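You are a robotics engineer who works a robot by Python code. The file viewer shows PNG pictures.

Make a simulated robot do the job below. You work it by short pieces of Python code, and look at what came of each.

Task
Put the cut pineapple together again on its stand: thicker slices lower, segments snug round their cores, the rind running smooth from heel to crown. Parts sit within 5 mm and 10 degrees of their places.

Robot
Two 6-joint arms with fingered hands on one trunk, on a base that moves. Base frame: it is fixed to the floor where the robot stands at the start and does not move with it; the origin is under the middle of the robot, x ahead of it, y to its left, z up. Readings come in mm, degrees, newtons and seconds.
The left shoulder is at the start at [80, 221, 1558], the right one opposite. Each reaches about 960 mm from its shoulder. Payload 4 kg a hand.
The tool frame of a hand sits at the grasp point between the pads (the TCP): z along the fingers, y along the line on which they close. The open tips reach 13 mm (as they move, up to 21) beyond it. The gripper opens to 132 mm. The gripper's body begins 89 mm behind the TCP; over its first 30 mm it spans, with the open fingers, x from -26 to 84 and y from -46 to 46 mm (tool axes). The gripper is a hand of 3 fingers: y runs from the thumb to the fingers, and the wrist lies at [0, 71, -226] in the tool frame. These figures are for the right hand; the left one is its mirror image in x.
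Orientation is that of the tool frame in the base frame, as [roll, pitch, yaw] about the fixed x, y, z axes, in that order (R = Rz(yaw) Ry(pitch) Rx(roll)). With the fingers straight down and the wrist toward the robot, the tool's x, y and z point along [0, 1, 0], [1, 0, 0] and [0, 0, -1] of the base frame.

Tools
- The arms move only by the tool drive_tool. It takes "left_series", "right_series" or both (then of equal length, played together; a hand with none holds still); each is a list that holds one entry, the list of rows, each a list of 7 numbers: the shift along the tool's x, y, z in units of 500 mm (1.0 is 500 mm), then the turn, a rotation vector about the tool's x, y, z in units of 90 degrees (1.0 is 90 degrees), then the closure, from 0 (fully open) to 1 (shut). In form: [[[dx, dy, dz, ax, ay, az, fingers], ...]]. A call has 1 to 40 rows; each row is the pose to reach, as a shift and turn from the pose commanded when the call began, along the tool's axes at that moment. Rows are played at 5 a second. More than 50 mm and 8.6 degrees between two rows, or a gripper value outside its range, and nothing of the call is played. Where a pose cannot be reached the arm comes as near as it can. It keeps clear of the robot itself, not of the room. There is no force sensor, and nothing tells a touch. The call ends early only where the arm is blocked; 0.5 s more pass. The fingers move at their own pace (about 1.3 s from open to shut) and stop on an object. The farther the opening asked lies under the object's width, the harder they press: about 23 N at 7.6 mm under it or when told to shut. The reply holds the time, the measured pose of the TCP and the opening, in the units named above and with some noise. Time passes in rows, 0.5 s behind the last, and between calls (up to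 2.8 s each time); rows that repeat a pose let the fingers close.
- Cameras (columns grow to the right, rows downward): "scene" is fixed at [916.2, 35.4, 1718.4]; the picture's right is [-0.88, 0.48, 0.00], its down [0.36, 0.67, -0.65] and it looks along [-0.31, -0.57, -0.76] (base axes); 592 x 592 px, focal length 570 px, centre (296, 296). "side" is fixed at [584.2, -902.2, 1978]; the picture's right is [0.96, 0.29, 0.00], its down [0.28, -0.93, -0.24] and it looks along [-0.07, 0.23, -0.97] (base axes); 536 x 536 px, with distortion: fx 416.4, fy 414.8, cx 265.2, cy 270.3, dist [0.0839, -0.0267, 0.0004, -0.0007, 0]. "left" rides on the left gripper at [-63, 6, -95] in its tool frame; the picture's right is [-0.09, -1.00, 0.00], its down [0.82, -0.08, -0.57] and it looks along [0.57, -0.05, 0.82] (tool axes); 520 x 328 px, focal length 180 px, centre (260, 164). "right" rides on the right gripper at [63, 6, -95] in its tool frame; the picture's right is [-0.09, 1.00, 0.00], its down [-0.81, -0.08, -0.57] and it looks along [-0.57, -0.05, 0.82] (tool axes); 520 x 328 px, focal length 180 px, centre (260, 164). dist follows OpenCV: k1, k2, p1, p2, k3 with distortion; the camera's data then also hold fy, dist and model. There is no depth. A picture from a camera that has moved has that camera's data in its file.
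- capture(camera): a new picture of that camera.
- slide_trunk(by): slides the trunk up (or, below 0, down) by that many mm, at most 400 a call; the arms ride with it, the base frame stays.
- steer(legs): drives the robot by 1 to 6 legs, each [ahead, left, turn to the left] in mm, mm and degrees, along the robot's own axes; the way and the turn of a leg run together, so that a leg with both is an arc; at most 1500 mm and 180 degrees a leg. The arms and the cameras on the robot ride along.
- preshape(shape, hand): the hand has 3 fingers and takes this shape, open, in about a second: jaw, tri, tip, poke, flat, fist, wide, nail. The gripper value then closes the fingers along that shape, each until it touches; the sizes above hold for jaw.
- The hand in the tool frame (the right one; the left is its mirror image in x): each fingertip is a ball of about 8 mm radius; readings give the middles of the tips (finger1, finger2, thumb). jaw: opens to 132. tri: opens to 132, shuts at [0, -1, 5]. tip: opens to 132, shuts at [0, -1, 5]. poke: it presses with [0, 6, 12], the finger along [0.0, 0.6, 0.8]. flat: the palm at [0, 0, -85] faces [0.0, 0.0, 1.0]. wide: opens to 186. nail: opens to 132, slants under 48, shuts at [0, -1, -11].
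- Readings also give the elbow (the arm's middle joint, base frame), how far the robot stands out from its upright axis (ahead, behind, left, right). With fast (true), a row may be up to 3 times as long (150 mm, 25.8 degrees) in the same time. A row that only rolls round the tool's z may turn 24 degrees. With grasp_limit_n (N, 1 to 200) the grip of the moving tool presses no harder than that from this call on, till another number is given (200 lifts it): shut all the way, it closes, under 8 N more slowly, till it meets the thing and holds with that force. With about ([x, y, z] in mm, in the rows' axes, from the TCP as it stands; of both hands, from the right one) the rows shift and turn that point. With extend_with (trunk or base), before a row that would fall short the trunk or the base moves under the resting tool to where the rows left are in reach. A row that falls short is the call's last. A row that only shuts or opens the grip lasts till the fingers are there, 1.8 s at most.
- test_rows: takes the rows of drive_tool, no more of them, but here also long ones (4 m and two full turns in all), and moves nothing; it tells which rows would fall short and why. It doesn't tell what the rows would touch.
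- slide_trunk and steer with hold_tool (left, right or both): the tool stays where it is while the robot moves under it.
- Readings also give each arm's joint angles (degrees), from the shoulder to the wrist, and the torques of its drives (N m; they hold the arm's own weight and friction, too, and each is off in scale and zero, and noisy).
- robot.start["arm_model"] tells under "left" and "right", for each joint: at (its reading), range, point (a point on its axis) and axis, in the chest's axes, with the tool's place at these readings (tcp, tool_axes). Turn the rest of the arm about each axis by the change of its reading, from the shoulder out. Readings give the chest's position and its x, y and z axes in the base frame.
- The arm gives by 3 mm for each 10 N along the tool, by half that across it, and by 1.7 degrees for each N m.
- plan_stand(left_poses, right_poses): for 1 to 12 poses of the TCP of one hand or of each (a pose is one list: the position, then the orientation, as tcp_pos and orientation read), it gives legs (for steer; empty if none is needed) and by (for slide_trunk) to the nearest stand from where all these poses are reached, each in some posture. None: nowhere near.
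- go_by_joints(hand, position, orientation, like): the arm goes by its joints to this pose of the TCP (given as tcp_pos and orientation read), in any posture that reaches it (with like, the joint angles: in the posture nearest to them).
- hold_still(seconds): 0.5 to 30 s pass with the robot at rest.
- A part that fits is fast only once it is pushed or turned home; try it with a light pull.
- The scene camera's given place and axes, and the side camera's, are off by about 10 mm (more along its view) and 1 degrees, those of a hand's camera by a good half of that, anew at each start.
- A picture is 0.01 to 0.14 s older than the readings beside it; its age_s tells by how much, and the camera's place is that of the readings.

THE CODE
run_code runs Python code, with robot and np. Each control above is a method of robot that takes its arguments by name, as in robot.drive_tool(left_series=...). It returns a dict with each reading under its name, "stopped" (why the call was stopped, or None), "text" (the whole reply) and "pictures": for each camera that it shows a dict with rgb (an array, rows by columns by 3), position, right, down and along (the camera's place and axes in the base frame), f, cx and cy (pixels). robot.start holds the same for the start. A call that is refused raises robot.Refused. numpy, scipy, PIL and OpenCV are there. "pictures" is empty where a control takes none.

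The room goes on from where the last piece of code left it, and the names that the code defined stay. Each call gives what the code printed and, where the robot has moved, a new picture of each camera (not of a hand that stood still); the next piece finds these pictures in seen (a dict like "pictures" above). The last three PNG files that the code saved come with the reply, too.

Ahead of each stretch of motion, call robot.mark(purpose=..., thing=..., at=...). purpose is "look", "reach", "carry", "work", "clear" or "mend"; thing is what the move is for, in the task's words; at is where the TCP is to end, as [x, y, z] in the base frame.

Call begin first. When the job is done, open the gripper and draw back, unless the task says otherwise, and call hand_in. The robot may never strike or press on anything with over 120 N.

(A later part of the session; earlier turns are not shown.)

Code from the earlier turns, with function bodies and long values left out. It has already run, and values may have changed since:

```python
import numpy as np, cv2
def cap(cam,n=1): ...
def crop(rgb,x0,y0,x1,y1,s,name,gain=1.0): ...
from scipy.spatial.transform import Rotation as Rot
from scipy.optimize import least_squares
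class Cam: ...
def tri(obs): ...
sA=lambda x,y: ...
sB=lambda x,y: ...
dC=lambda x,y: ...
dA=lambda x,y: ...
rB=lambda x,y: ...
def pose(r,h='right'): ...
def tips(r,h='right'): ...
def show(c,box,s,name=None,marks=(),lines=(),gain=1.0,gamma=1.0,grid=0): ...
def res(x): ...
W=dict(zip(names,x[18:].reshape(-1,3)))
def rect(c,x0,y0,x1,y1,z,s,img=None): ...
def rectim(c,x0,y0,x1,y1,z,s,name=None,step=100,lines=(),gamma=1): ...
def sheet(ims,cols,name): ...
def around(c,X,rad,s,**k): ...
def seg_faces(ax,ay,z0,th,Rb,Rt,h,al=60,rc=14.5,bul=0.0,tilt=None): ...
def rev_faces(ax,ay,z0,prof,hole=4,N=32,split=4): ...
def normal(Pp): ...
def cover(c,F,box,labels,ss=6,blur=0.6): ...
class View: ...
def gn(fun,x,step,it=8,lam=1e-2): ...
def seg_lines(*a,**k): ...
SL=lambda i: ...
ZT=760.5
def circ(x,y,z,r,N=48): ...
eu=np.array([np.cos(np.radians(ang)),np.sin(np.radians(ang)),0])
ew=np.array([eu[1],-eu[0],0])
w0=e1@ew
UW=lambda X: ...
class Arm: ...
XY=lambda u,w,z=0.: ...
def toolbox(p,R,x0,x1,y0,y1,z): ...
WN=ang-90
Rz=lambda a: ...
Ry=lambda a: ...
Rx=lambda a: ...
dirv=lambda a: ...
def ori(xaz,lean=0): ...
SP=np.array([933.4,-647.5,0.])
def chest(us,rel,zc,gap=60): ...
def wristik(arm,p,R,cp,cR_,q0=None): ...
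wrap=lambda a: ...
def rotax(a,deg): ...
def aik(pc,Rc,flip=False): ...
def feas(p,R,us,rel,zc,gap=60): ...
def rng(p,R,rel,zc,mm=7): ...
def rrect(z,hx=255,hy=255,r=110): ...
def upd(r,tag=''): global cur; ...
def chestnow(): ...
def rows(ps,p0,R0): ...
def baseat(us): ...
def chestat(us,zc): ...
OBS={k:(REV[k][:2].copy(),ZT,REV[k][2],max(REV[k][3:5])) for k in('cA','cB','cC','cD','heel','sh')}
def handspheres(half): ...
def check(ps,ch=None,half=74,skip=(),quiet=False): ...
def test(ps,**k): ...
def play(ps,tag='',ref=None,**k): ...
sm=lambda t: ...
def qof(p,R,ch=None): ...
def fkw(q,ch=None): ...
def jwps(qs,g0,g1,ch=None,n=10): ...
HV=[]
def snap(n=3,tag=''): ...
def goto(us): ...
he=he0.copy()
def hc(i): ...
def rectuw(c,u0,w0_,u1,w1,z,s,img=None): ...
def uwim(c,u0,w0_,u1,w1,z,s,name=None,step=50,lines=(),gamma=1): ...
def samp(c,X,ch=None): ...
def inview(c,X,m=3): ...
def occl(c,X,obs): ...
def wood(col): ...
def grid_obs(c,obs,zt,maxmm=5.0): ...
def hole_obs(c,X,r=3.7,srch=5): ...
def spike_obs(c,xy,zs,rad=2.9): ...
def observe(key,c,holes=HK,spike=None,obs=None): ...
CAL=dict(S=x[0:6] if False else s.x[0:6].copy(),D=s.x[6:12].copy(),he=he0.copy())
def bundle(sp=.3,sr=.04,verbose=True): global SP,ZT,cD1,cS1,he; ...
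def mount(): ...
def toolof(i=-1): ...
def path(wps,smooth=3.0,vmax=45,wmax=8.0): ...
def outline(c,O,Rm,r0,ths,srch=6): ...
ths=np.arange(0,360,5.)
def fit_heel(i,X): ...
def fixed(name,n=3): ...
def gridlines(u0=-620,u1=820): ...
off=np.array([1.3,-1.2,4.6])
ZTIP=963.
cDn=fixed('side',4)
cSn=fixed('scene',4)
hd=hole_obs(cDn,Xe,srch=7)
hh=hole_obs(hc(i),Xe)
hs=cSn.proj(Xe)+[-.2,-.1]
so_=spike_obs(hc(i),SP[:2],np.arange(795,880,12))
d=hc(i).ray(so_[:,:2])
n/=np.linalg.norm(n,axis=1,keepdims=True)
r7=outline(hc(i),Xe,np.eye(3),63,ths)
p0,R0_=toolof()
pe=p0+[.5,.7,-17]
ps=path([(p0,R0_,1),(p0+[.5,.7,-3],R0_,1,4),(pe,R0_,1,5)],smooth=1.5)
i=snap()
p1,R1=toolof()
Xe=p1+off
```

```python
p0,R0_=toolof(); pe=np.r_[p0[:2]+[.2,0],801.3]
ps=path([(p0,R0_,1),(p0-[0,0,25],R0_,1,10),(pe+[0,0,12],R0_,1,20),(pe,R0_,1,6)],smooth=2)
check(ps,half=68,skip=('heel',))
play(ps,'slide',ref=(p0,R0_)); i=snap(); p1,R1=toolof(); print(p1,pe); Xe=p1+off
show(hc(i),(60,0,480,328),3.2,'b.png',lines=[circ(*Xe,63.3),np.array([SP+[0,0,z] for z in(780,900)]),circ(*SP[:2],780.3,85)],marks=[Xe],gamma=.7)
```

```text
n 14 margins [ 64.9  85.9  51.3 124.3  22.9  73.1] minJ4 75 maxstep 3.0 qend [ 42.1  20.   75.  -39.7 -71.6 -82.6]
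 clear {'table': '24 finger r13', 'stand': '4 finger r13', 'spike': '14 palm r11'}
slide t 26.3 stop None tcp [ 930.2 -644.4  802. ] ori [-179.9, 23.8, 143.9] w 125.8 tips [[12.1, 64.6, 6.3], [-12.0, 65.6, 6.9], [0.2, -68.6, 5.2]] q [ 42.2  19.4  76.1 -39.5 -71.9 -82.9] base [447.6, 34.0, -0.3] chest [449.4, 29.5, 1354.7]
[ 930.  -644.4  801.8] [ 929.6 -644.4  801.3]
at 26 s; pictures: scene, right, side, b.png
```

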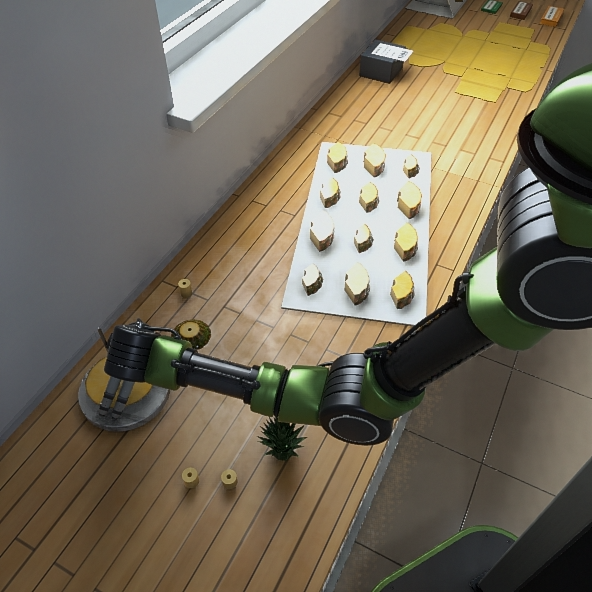

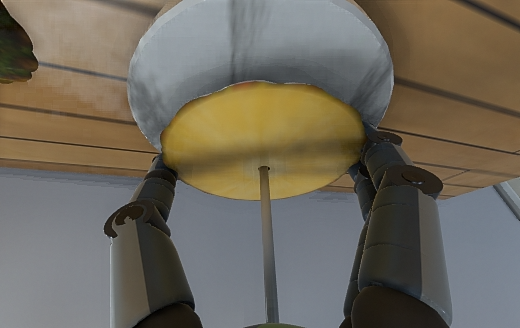

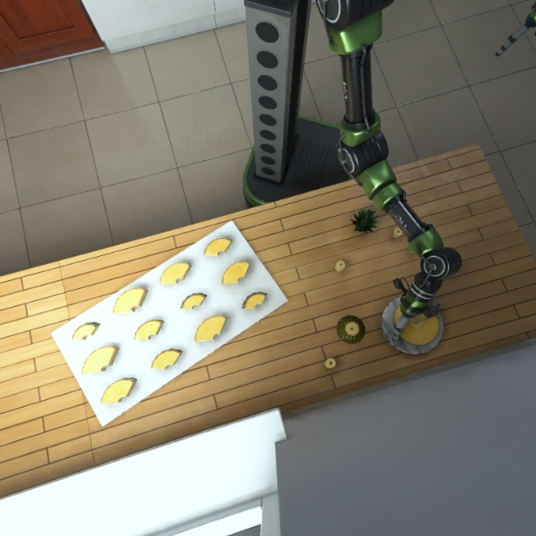

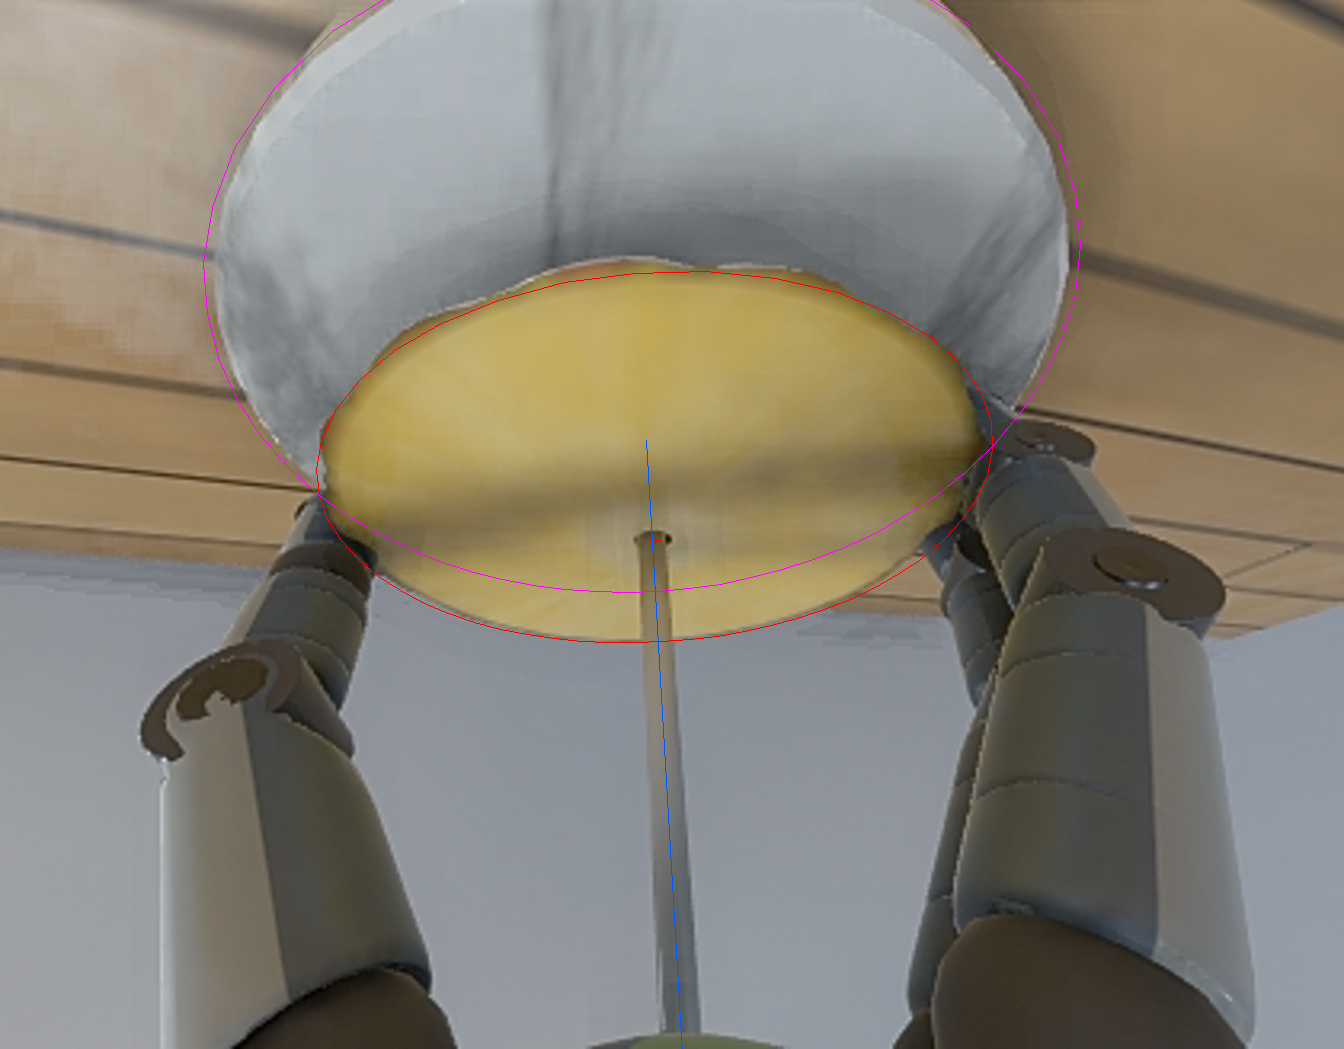

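```python
p0,R0_=toolof(); ld=dirv(WN+200)
OBS['heel']=(SP[:2],780,806,65)
G=lambda w:1-w/183.
Rc=ori(WN+200,24); yd=Rc[:,1]
pg=np.r_[W['cA'][:2],W['cA'][2]-.5]+3.9*ld-1.7*yd
pre=pg+[0,0,32]+ld*10
rel=[(p0-[0,0,.8],R0_,1),(p0-[0,0,.8],R0_,G(152))]
ps=path([(p0-[0,0,.8],R0_,G(152)),(p0+ld*18+[0,0,35],R0_,G(152),18),(p0+ld*65+[0,0,60],R0_,G(152),30),(p0+ld*55+[0,0,60]-eu*100,Rc,G(152)),(pre+ld*25+[0,0,25],Rc,G(52)),(pre,Rc,G(52),18)])
check(ps[:9],half=84,skip=('heel',)); check(ps[9:],half=60)
test(rel+ps)
```

```text
n 9 margins [ 45.   76.4  48.6 124.3  35.4  65.4] minJ4 76 maxstep 6.0 qend [  62.    13.6   93.5  -27.9  -70.7 -106.6]
 clear {'table': '26 finger r0', 'stand': '6 finger r0', 'spike': '15 palm r0'}
 n 6 margins [ 35.   82.6  58.3 138.7  47.9  59.2] minJ4 70 maxstep 5.0 qend [  71.4   25.7   70.2  -24.3  -56.5 -110.4]
 clear {'sh': '30 finger r5'}
 test: every row is in reach
right fingertips at the last pose, as now bent (base frame): [[756.0, -759.0, 813.0], [774.0, -771.0, 823.0], [685.0, -872.0, 819.0]]
at 26 s; pictures: scene, side
```

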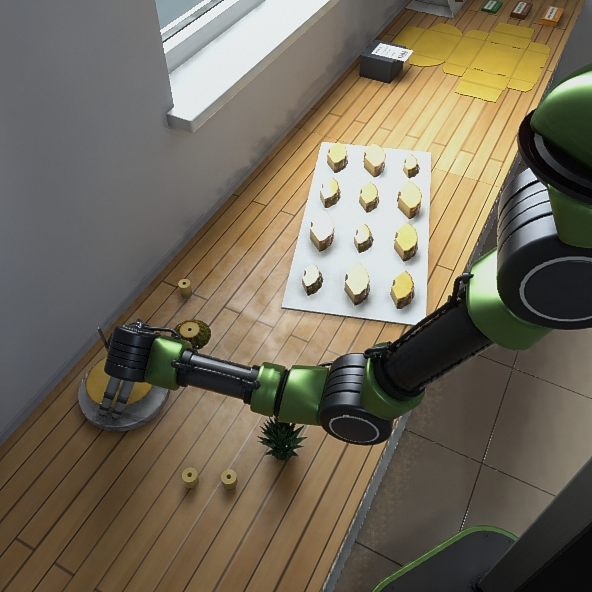

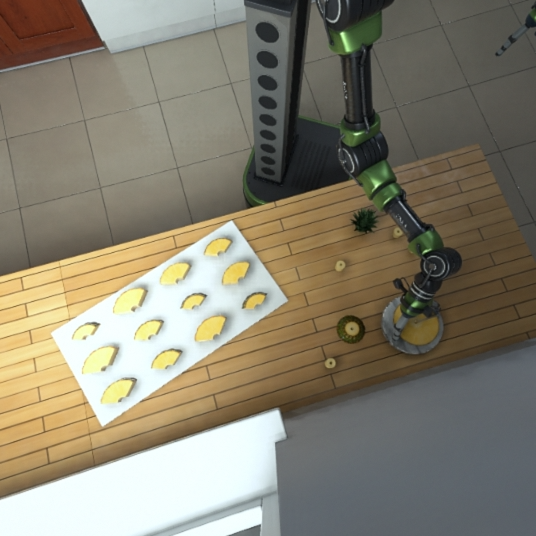

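```python
pb=p0+ld*65+[0,0,60]
robot.mark(purpose='clear',thing='heel',at=[float(v) for v in pb])
play(rel+path([(p0-[0,0,.8],R0_,G(152)),(p0+ld*18+[0,0,35],R0_,G(152),18),(pb,R0_,G(152),30)],smooth=2),'release',ref=(p0,R0_)); i1=snap()
robot.mark(purpose='reach',thing='core of the lowest slice',at=[float(v) for v in pg])
p0,R0_=toolof()
ps=path([(p0,R0_,G(152)),(p0-eu*100,Rc,G(52)),(pre+ld*25+[0,0,25],Rc,G(52)),(pre,Rc,G(52),18)]); check(ps,half=80)
play(ps,'reach',ref=(p0,R0_)); i=snap(); print(toolof()[0],pre)
show(hc(i1),(60,0,480,328),2.5,'a.png',lines=[circ(*SP[:2],806,63.3),np.array([SP+[0,0,z] for z in(780,ZTIP)])],gamma=.7)
X=W['cA']; show(hc(i),(160,40,400,260),4,'b.png',lines=[circ(*X,13.1),circ(*X[:2],ZT,13.1)],marks=[X]+list(toolof()[0]+HV[i]['tips']@toolof()[1].T),gamma=.7)
```

```text
release t 29.4 stop None tcp [ 878.  -605.5  861.2] ori [-179.9, 23.8, 143.9] w 152.6 tips [[11.8, 84.9, -1.0], [-12.9, 85.0, -2.3], [-0.1, -87.3, -2.5]] q [ 43.   10.3  98.6 -37.2 -81.8 -92. ] base [447.6, 34.0, -0.3] chest [448.7, 29.5, 1354.7]
 n 11 margins [ 35.1  75.4  47.4 126.9  33.7  59.2] minJ4 70 maxstep 6.0 qend [  71.4   25.7   70.1  -24.3  -56.5 -110.3]
 clear {'sh': '28 finger r10'}
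reach t 32.0 stop None tcp [ 724.2 -817.7  824.4] ori [-180.0, 23.7, 143.9] w 52.5 tips [[11.8, 34.0, 4.6], [-11.5, 34.5, 4.6], [-0.2, -35.0, 3.4]] q [  71.8   25.8   70.2  -23.9  -56.5 -111. ] base [447.6, 34.0, -0.3] chest [447.9, 27.9, 1354.6]
[ 723.8 -817.   823.6] [ 723.9 -816.1  825.6]
at 32 s; pictures: scene, right, side, a.png, b.png
```

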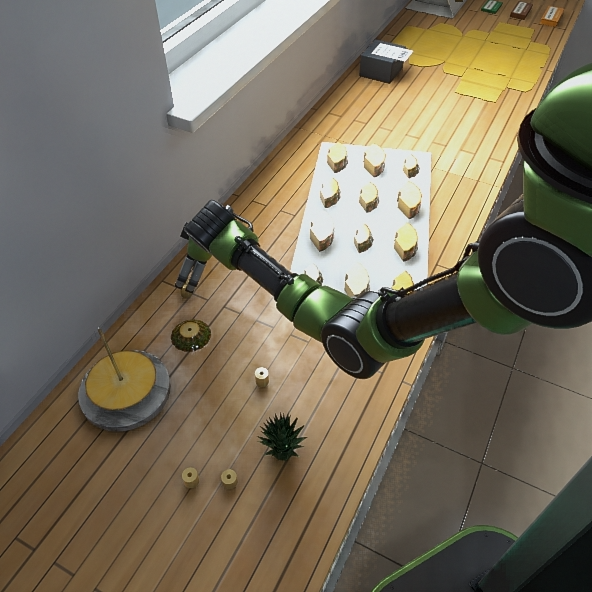

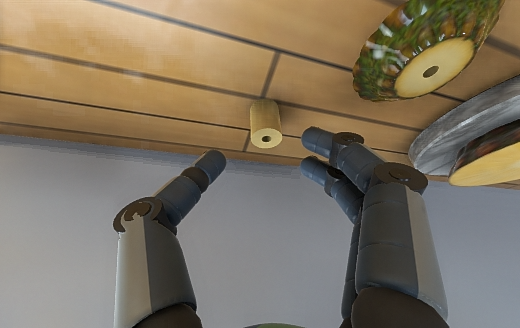

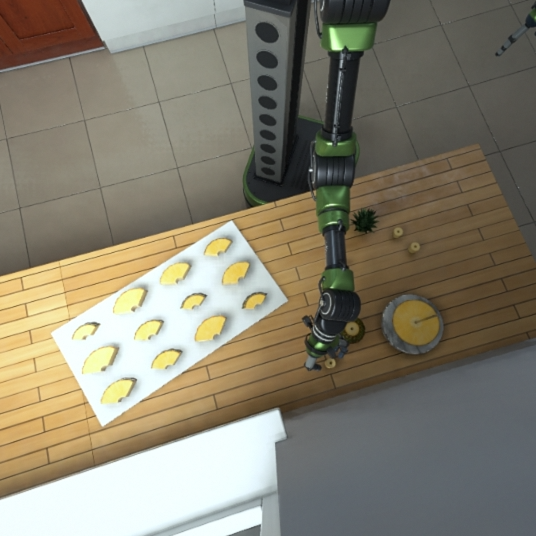

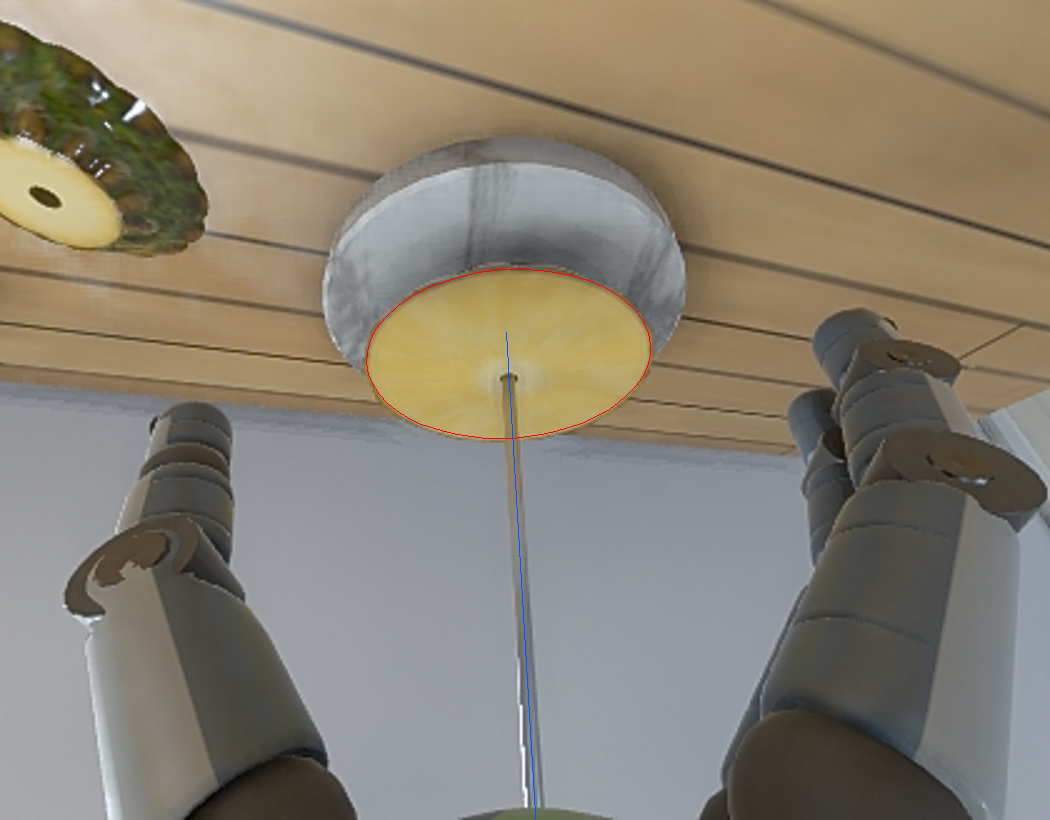

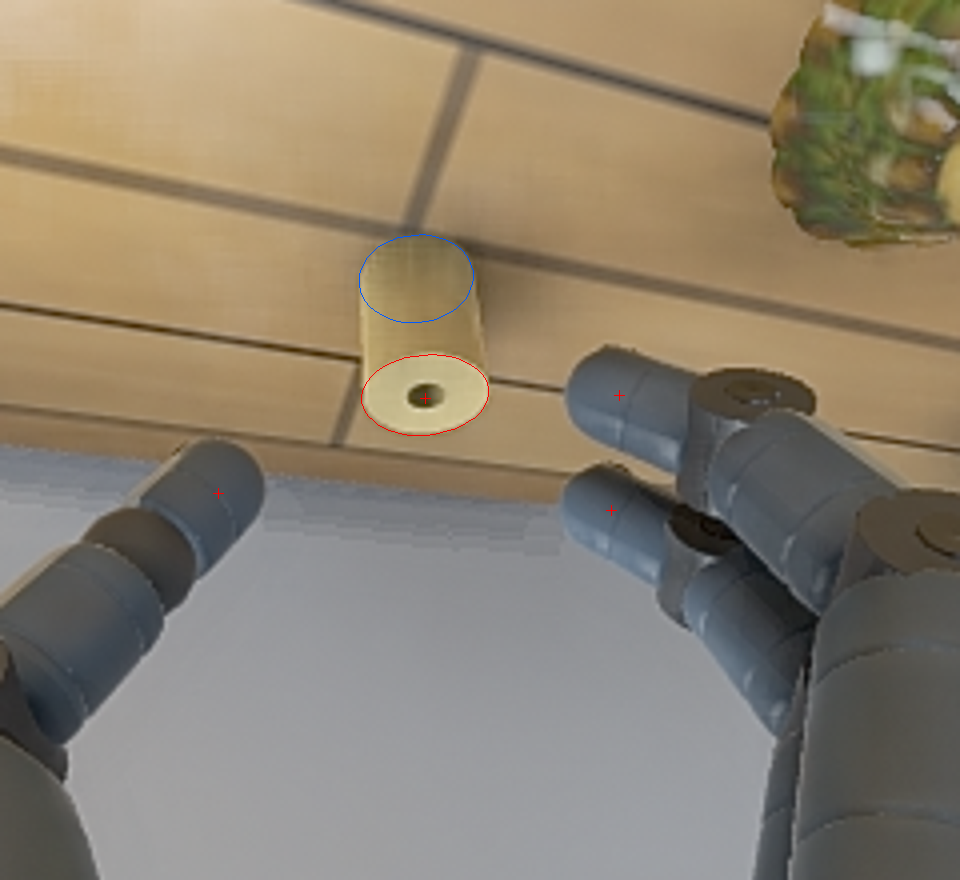

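```python
observe(7,hc(7),[],np.arange(795,880,12),obs=[OBS['stand'],OBS['sh'],(SP[:2],965,995,70)])
observe(i1,hc(i1),['sh'],np.arange(830,930,12)); observe(i,hc(i),['sh','cA']); bundle()
p0,R0_=toolof(); yd=Rc[:,1]
pg=np.r_[W['cA'][:2],W['cA'][2]-5.9]+1.8*ld-1.5*yd
ps=path([(p0,R0_,G(52)),(pg+[0,0,12]+ld*3,Rc,G(40),12),(pg,Rc,G(40),8)],smooth=2)
play(ps,'down',ref=(p0,R0_)); i=snap(); print(toolof()[0],pg)
X=W['cA']; show(hc(i),(190,90,350,220),6,'b.png',lines=[circ(*X,13.1),circ(*X[:2],ZT,13.1)],marks=[X]+list(toolof()[0]+HV[i]['tips']@toolof()[1].T),gamma=.7)
```

```text
7 17 {} 8 5.681022214522792
10 50 {'sh': array([-1.2,  1.4])} 9 5.720928646315222
11 22 {'sh': array([ 0. , -0.3]), 'cA': array([-0.1, -0.5])} 0 
S [0.22, 0.27, 0.66] spike mean 0.05
D [0.13, 0.37, None] 
0 [0.57, 0.22, None] 
1 [0.81, 0.3, 4.11] spike mean -0.49
2 [0.17, None, 3.25] spike mean -0.42
3 [0.2, 0.14, 0.22] spike mean -0.10
4 [0.33, 0.02, None] 
7 [0.39, None, 0.53] spike mean 0.07
10 [0.48, 0.17, 0.31] spike mean 0.04
11 [0.33, 0.11, None] 
tips [-0.4 -1.  -0.6 -0.3  3.2 -0.4  1.  -0.4  0.   0.4  0.6 -0.2  1.5 -0.6  0.9 -0.3]
cost 149.9115983180035 he [-2.8  -1.18 -7.97 -0.31  0.38  0.16] +- [0.51 0.7  0.76 0.04 0.05 0.03] ZT 760.16 +- 0.91 spike [ 930.75 -645.59    0.  ] [0.68 0.53]
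S [-11.95 -10.03  14.87  -0.09   0.04   0.23] D [ 0.69 -1.51 -7.91  0.27 -0.72 -0.07]
{'heel': array([1053.24, -504.73,  786.  ]), 'sh': array([ 770.81, -711.67,  780.14]), 'cA': array([ 736.41, -823.33,  793.92]), 'cB': array([ 691.48, -539.84,  789.91]), 'cC': array([ 887.11, -419.73,  786.22]), 'cD': array([ 830.13, -386.53,  782.3 ])}
[[-0.05 -0.03 -0.2   0.   -0.01  0.05]
 [-0.07  0.16  0.27 -0.05 -0.02 -0.1 ]
 [ 0.01 -0.02  0.04  0.01  0.01 -0.02]
 [ 0.08  0.34  0.31 -0.03  0.01  0.01]
 [-0.06  0.08 -0.2  -0.02 -0.   -0.02]
 [ 0.02 -0.66 -0.71  0.08  0.    0.01]
 [ 0.18 -0.94  0.61  0.08  0.04  0.04]
 [-0.11  0.46 -0.17 -0.04 -0.02 -0.  ]]
down t 33.6 stop None tcp [ 734.9 -825.5  789.3] ori [179.5, 24.1, 143.3] w 39.3 tips [[12.4, 27.8, 5.0], [-12.6, 27.7, 4.8], [-0.2, -30.3, 4.5]] q [  71.2   28.    60.6  -26.4  -50.4 -106. ] base [447.6, 34.0, -0.3] chest [448.0, 27.9, 1354.6]
[ 733.  -824.5  788. ] [ 734.1 -823.5  788. ]
at 34 s; pictures: scene, right, side, b.png
```

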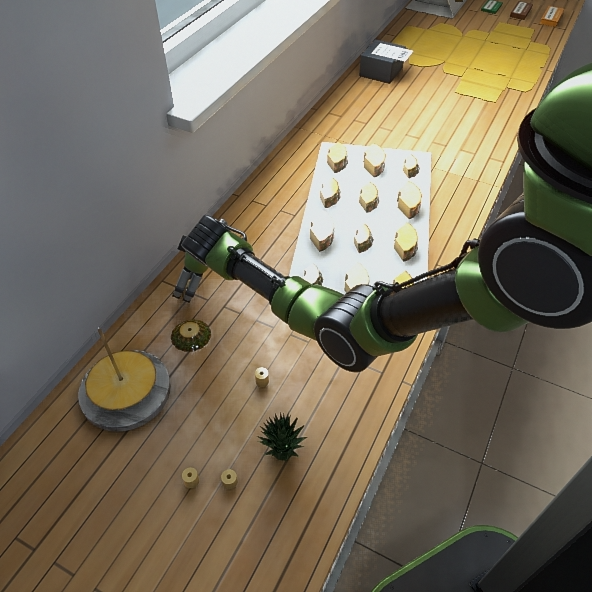

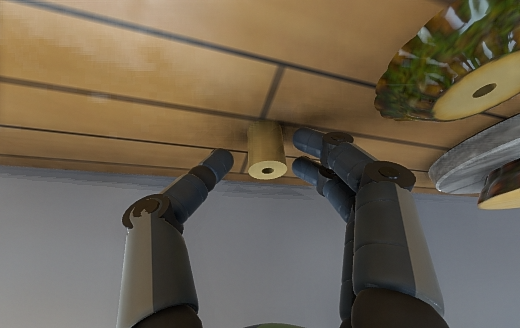

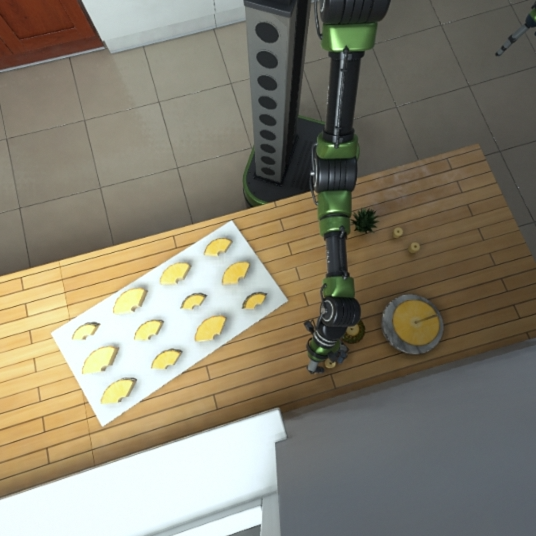

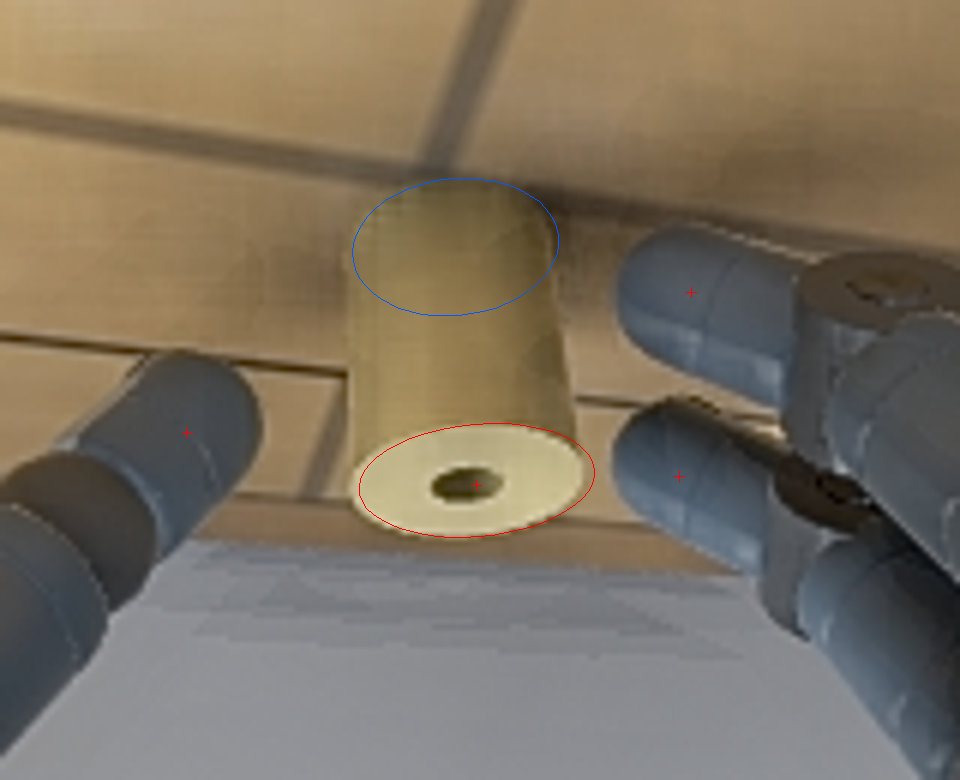

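```python
def toolcam(i=-1):
    t,R=mount(); c=HV[i]['cam']; Rt=c.R@R.T; return c.pos-Rt@t,Rt
def toolof(i=-1):
    a,Ra=toolcam(i); b,Rb=HV[i]['pose']; return (a+b)/2,Rot.from_matrix([Ra,Rb]).mean().as_matrix()
def hc(i):
    "hand camera placed by the mean of the two pose readings"
    t,R=mount(); p,Rt=toolof(i); c=HV[i]['cam'].copy(); c.pos=p+Rt@t; c.R=Rt@R; return c.adj(he)
X=hc(i).onz(hole_obs(hc(i),W['cA']),W['cA'][2]); p0,R0_=toolof(); print(X,R0_.T@(X-[0,0,10]-p0))
play([(p0,R0_,1),(p0,R0_,1)],'grip',ref=(p0,R0_),grasp_limit_n=6); i=snap()
X=W['cA']; show(hc(i),(190,90,350,220),6,'b.png',lines=[circ(*X,13.1),circ(*X[:2],ZT,13.1)],marks=[X]+list(toolof()[0]+HV[i]['tips']@toolof()[1].T),gamma=.7)
```

```text
[ 737.4 -825.5  793.9] [-0.9  1.6  5.6]
grip t 35.2 stop None tcp [ 734.6 -825.4  789.3] ori [179.5, 24.1, 143.3] w 15.7 tips [[12.1, 17.2, 5.9], [-12.3, 17.2, 5.7], [0.1, -17.9, 4.0]] q [  71.2   28.    60.6  -26.4  -50.4 -106. ] base [447.6, 34.0, -0.3] chest [447.9, 27.9, 1354.6]
at 35 s; pictures: scene, right, side, b.png
```

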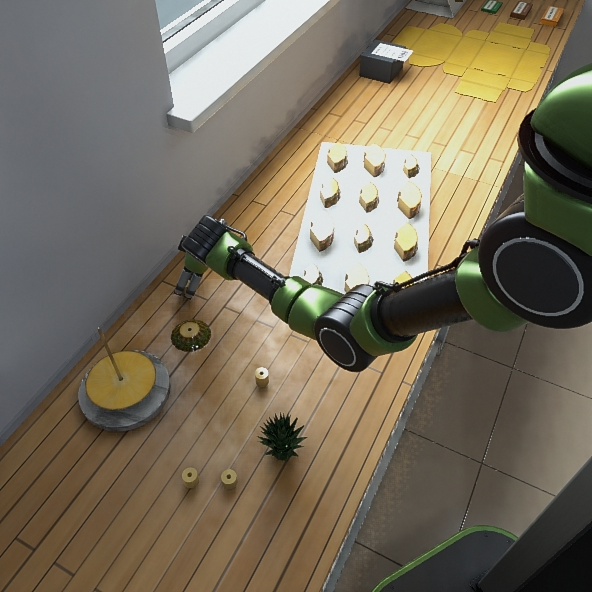

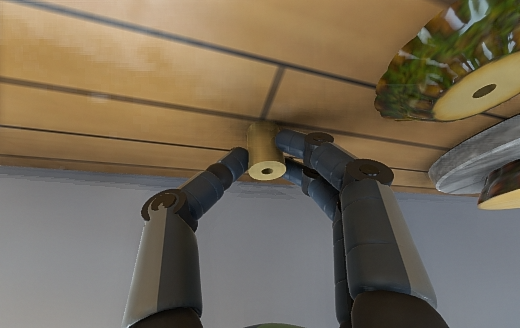

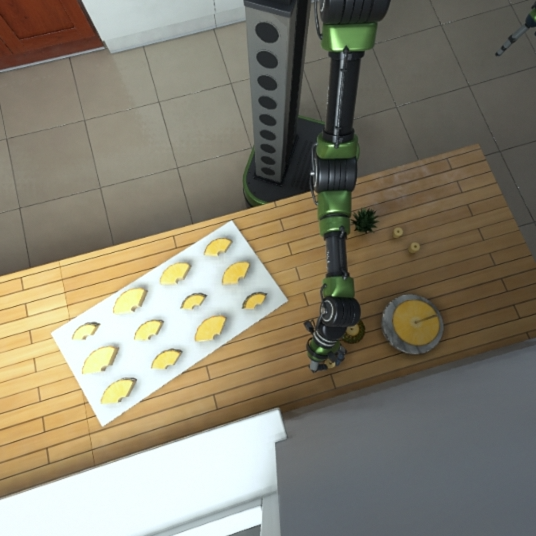

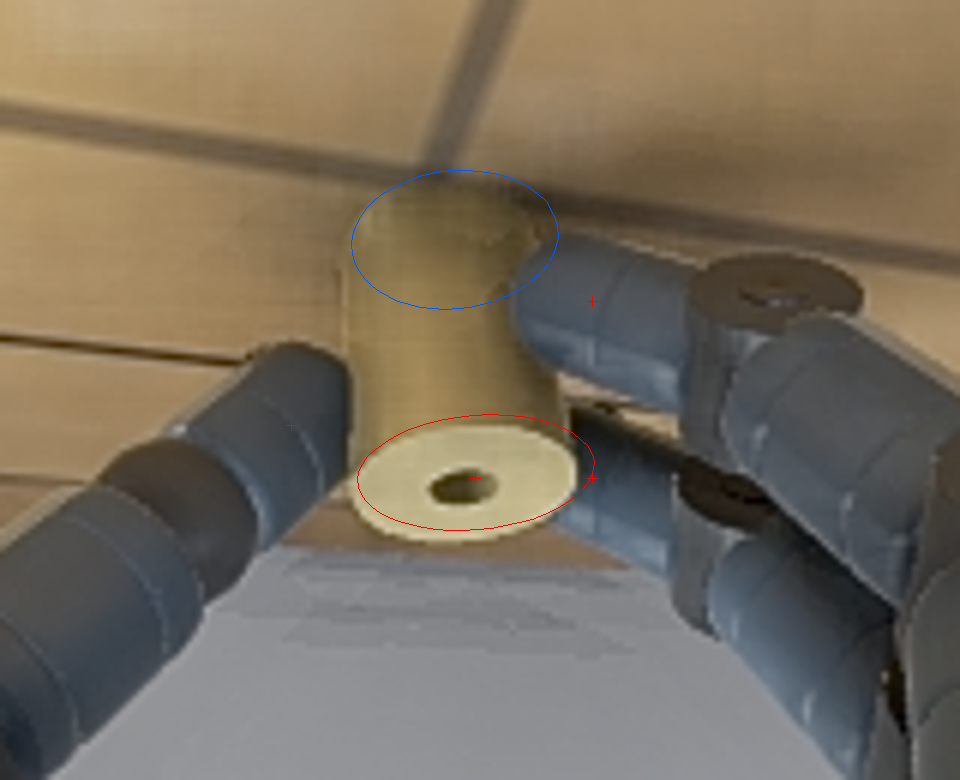

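```python
def refine(i,holes=(),spike=None,obs=None,quiet=False,extra=None):
    c0=hc(i); G_=grid_obs(c0,list(OBS.values()) if obs is None else obs,ZT); Hh={k:h for k in holes for h in[hole_obs(c0,W[k])] if h is not None}
    S_=spike_obs(c0,SP[:2],spike) if spike is not None else np.zeros((0,3)); g=CAL['g']; a=np.radians(g[0])
    def f(x):
        c=c0.adj(x); r=[x/[.7,.7,.7,.12,.12,.12]]
        if len(G_):
            X=c.onz(G_[:,2:4],ZT); u=X@eu-150; w=X@ew-w0-300; u2=u*np.cos(a)+w*np.sin(a)+150; w2=w*np.cos(a)-u*np.sin(a)+300; ki=G_[:,1].astype(int)
            r.append(np.where(G_[:,0]>0,w2-g[1:16][ki],u2-g[16:][np.minimum(ki,2)])/np.hypot(.15*G_[:,4],.3)/np.where(G_[:,0]>0,max(1,(len(G_)/30)**.5),1))
        for h,uv in Hh.items(): r.append((c.proj(W[h])-uv)/.3)
        if len(S_):
            d=c.ray(S_[:,:2]); n=np.c_[d[:,1],-d[:,0]]; n/=np.linalg.norm(n,axis=1,keepdims=True); r.append(n@(SP[:2]-c.pos[:2])/.4)
        if extra: r.append(extra(c))
        return np.concatenate(r)
    so=least_squares(f,np.zeros(6),loss='soft_l1'); c=c0.adj(so.x)
    p,R=toolof(i); Q=c.R@c0.R.T; pt=c.pos+Q@(p-c0.pos); Rt=Q@R
    HV[i]['ref']=(c,pt,Rt)
    if not quiet:
        with np.printoptions(precision=2): print('refine',i,len(G_),list(Hh),len(S_),'tool',pt,'-reading',pt-HV[i]['pose'][0],'-camdata',pt-toolcam(i)[0],'rot',so.x[3:],'rms %.2f'%np.sqrt(np.mean(so.fun**2)))
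    return c,pt,Rt
refine(10,['sh'],np.arange(830,930,12)); refine(11,['sh','cA'])
c,pt,Rt=refine(i-1,['cA','sh'])
Xg=c.onz(hole_obs(Cam.adj(hc(i),np.zeros(6)),W['cA']),W['cA'][2]); print(Xg,W['cA'])
top_t=Rt.T@(Xg-pt); ax_t=Rt.T@[0,0,1.]; print(top_t,ax_t)
Rp=ori(WN+200,24); Rp=Rot.align_vectors([[0,0,1]],[Rp@ax_t])[0].as_matrix()@Rp
pe=SP+[0,0,ZTIP+6+34]-Rp@top_t
robot.mark(purpose='carry',thing='core of the lowest slice',at=[float(SP[0]),float(SP[1]),835.])
ps=path([(pt,Rt,1),(pt+[0,0,30],Rt,1,15),(pt+(pe-pt)*[.55,.55,0]+[0,0,pe[2]+12-pt[2]],Rp,1,40),(pe+[0,0,12],Rp,1,30),(pe,Rp,1,10)]); check(ps,half=20,skip=('cA',))
play(ps,'carry',ref=(pt,Rt)); i=snap(); del OBS['cA']
c,pt,Rt=refine(i,[],np.arange(830,950,10)); Xe=pt+Rt@top_t; print(Xe,SP)
cDn=fixed('side',4); cSn=fixed('scene',4); Ls=[circ(*Xe,13.1),circ(*(Xe-34*Rt@ax_t),13.1),np.array([SP+[0,0,z] for z in(806,ZTIP)])]
sheet([around(cDn,Xe,14,18,lines=Ls,gamma=.7),around(cSn,Xe,28,9,lines=Ls,gamma=.7)],2,'a.png')
show(c,(190,70,350,220),6,'b.png',lines=Ls,marks=[Xe],gamma=.7)
```

```text
refine 10 50 ['sh'] 9 tool [ 878.26 -604.57  860.94] -reading [ 0.26  0.93 -0.26] -camdata [ 0.22  0.14 -1.13] rot [0.03 0.03 0.03] rms 0.38
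refine 11 22 ['sh', 'cA'] 0 tool [ 724.01 -817.35  824.44] -reading [-0.19  0.35  0.04] -camdata [-0.09 -0.22  0.66] rot [-0.11 -0.04 -0.03] rms 0.30
refine 12 14 ['cA', 'sh'] 0 tool [ 733.77 -823.69  788.27] -reading [-1.13  1.81 -1.03] -camdata [0.67 0.84 0.2 ] rot [-0.04  0.03 -0.07] rms 0.75
[ 736.7 -824.3  793.9] [ 736.4 -823.3  793.9]
[-4.7  1.3 -4.1] [-0.4  0.  -0.9]
 n 17 margins [ 36.3  91.1  48.  127.   19.2  61.8] minJ4 61 maxstep 6.0 qend [  42.3   27.1   97.9  -37.   -95.3 -101. ]
 clear {'table': '13 finger r0', 'sh': '45 finger r0', 'spike': '24 finger r16'}
carry t 39.1 stop None tcp [ 929.9 -644.6  994.8] ori [179.5, 24.1, 143.3] w 15.4 tips [[12.1, 17.2, 5.9], [-12.3, 17.2, 5.7], [0.1, -17.9, 4.0]] q [  42.5   26.8   98.5  -36.9  -95.5 -101. ] base [447.6, 34.0, -0.3] chest [447.9, 30.2, 1354.9]
refine 14 49 [] 12 tool [ 929.34 -644.41  995.45] -reading [-0.56  0.19  0.65] -camdata [-0.29  0.79 -0.52] rot [ 0.05  0.01 -0.06] rms 0.38
[ 932.2 -645.  1001.1] [ 930.7 -645.6    0. ]
at 39 s; pictures: scene, right, side, a.png, b.png
```

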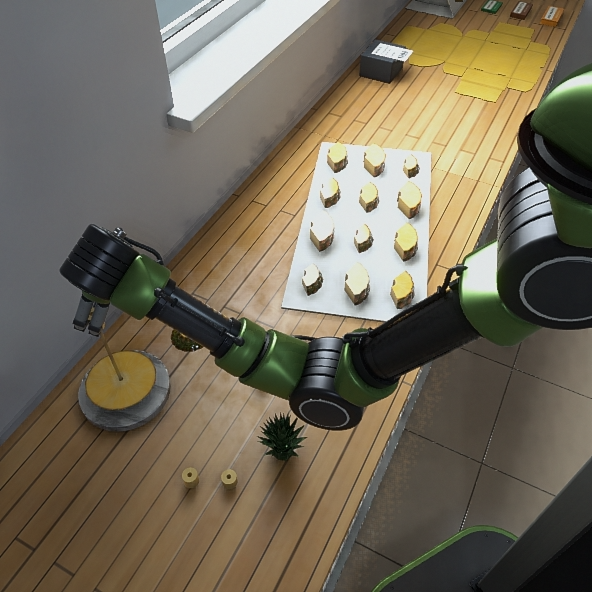

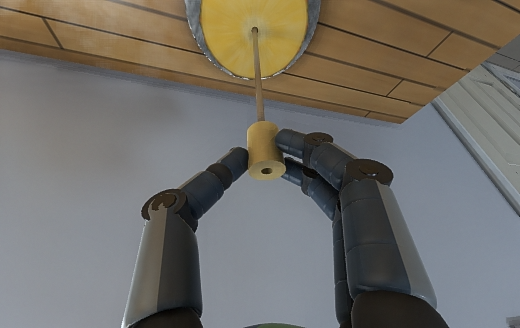

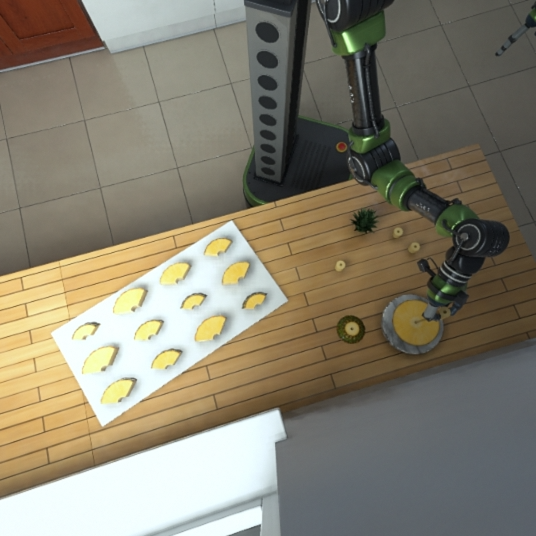

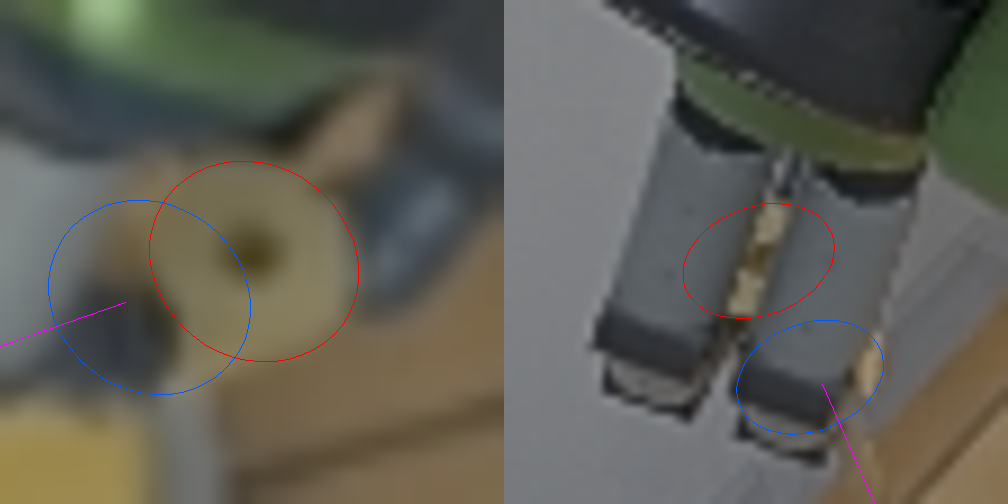

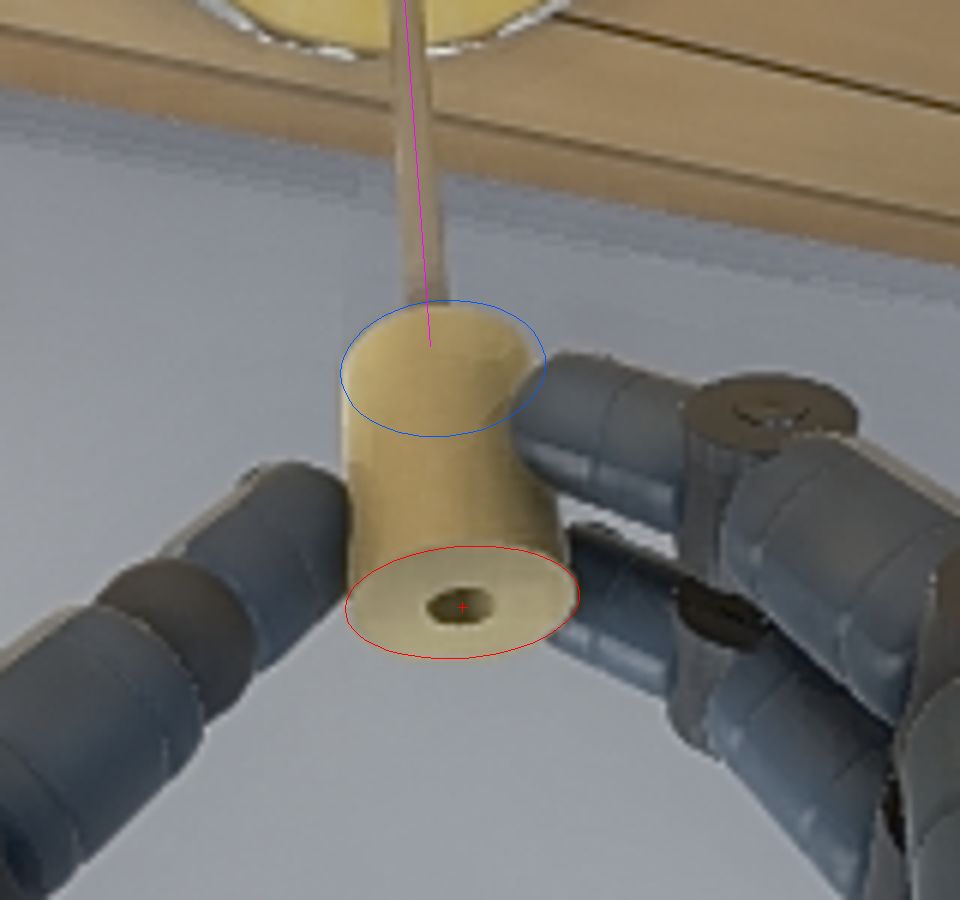

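```python
hh=hole_obs(c,Xe); pe=pt+[-.9,-.6,-17]
ps=path([(pt,Rt,1),(pt+[-.9,-.6,-1.5],Rt,1,3),(pe,Rt,1,5)],smooth=1.5)
play(ps,'thread',ref=(pt,Rt)); i=snap(); c,pt,Rt=refine(i,[],np.arange(830,930,10)); Xe=pt+Rt@top_t; print(Xe,hole_obs(c,Xe),hh)
Ls=[circ(*Xe,13.1),circ(*(Xe-34*Rt@ax_t),13.1),np.array([SP+[0,0,z] for z in(806,ZTIP)])]
show(c,(190,70,350,220),5,'b.png',lines=Ls,marks=[Xe],gamma=.7)
```

```text
thread t 40.6 stop None tcp [ 928.5 -645.4  980.1] ori [179.5, 24.1, 143.3] w 15.4 tips [[12.1, 17.2, 5.9], [-12.3, 17.2, 5.7], [0.1, -17.9, 4.0]] q [ 42.6  25.7  97.4 -36.8 -93.7 -99.7] base [447.6, 34.0, -0.3] chest [448.0, 30.3, 1354.9]
refine 15 51 [] 10 tool [ 928.64 -644.99  979.84] -reading [ 0.14  0.41 -0.26] -camdata [-0.86  0.36 -0.06] rot [ 0.05 -0.04 -0.03] rms 0.32
[ 931.5 -645.5  985.5] [266.6 171.2] [266.5 171.2]
at 41 s; pictures: scene, right, side, b.png
```

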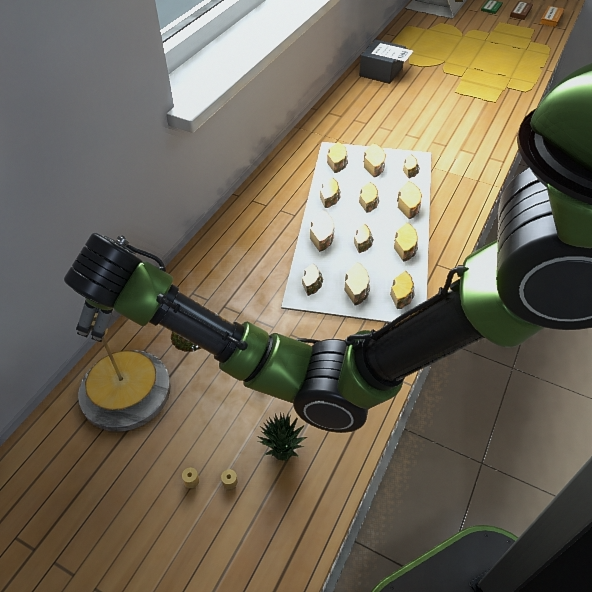

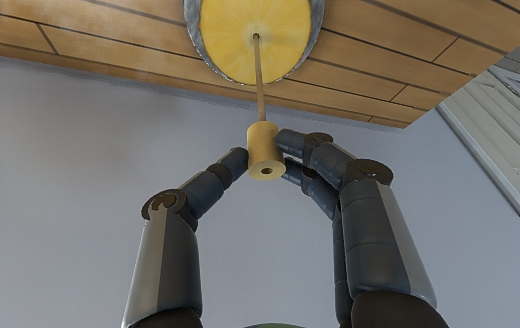

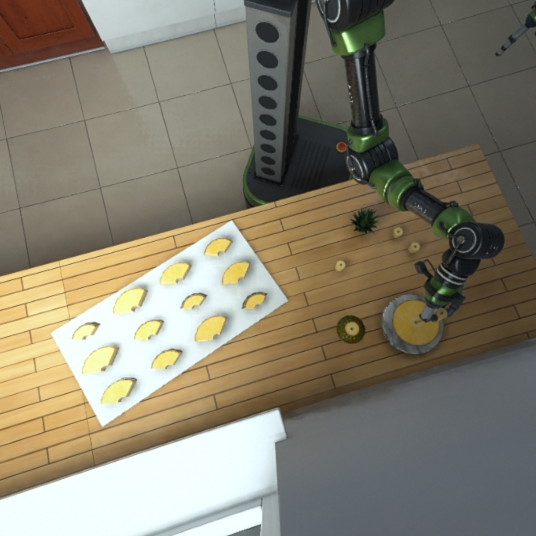

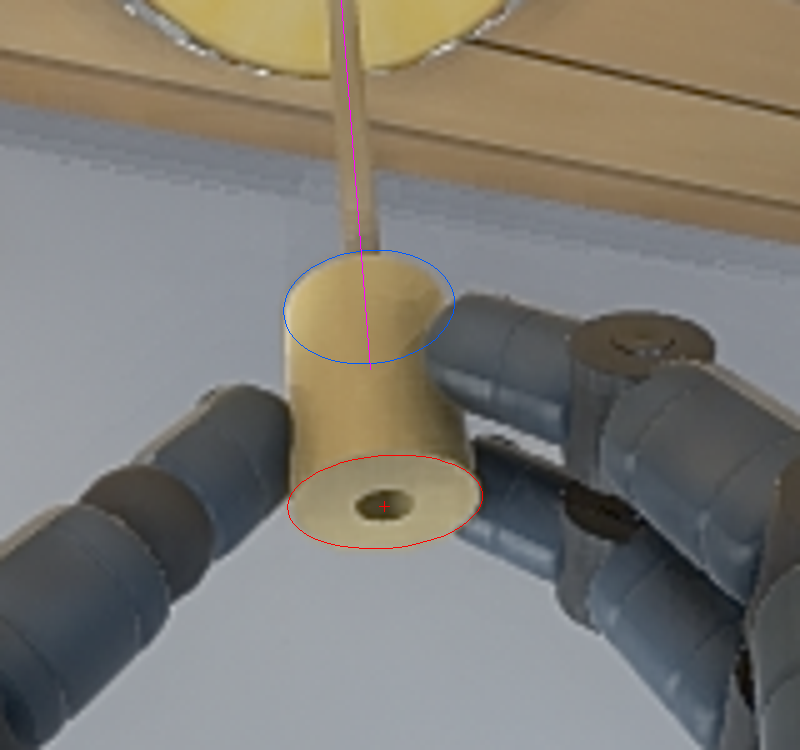

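```python
pe=np.r_[pt[:2]+[-.5,0],840.2-(Rt@top_t)[2]]
ps=path([(pt,Rt,1),(pt-[.3,0,25],Rt,1,10),(pe+[0,0,10],Rt,1,20),(pe,Rt,1,6)],smooth=2); check(ps,half=20)
play(ps,'slide',ref=(pt,Rt)); i=snap(); c,pt,Rt=refine(i,[],np.arange(860,950,10)); Xe=pt+Rt@top_t; print(Xe)
Ls=[circ(*Xe,13.1),circ(*(Xe-34*Rt@ax_t),13.1),np.array([SP+[0,0,z] for z in(806,ZTIP)]),circ(*SP[:2],806,63.3)]
show(c,(140,40,400,260),4,'b.png',lines=Ls,marks=[Xe],gamma=.7)
```

```text
n 12 margins [ 64.6  86.3  51.2 125.7  22.   73. ] minJ4 80 maxstep 2.0 qend [ 42.3  20.3  80.1 -38.3 -75.8 -85.9]
 clear {'heel': '11 finger r11', 'stand': '37 finger r11', 'spike': '7 finger r10'}
slide t 43.3 stop None tcp [ 928.3 -646.1  834.4] ori [179.5, 24.0, 143.1] w 14.8 tips [[11.4, 15.1, 6.0], [-12.3, 17.2, 5.7], [0.1, -17.9, 4.0]] q [ 42.8  19.6  81.5 -37.9 -76.1 -86.5] base [447.6, 34.0, -0.3] chest [447.9, 30.5, 1354.9]
refine 16 34 [] 6 tool [ 927.02 -645.57  835.35] -reading [-1.28  0.53  0.95] -camdata [-0.94  0.46  0.64] rot [ 0.05 -0.03 -0.01] rms 1.22
[ 929.9 -646.1  841. ]
at 43 s; pictures: scene, right, side, b.png
```

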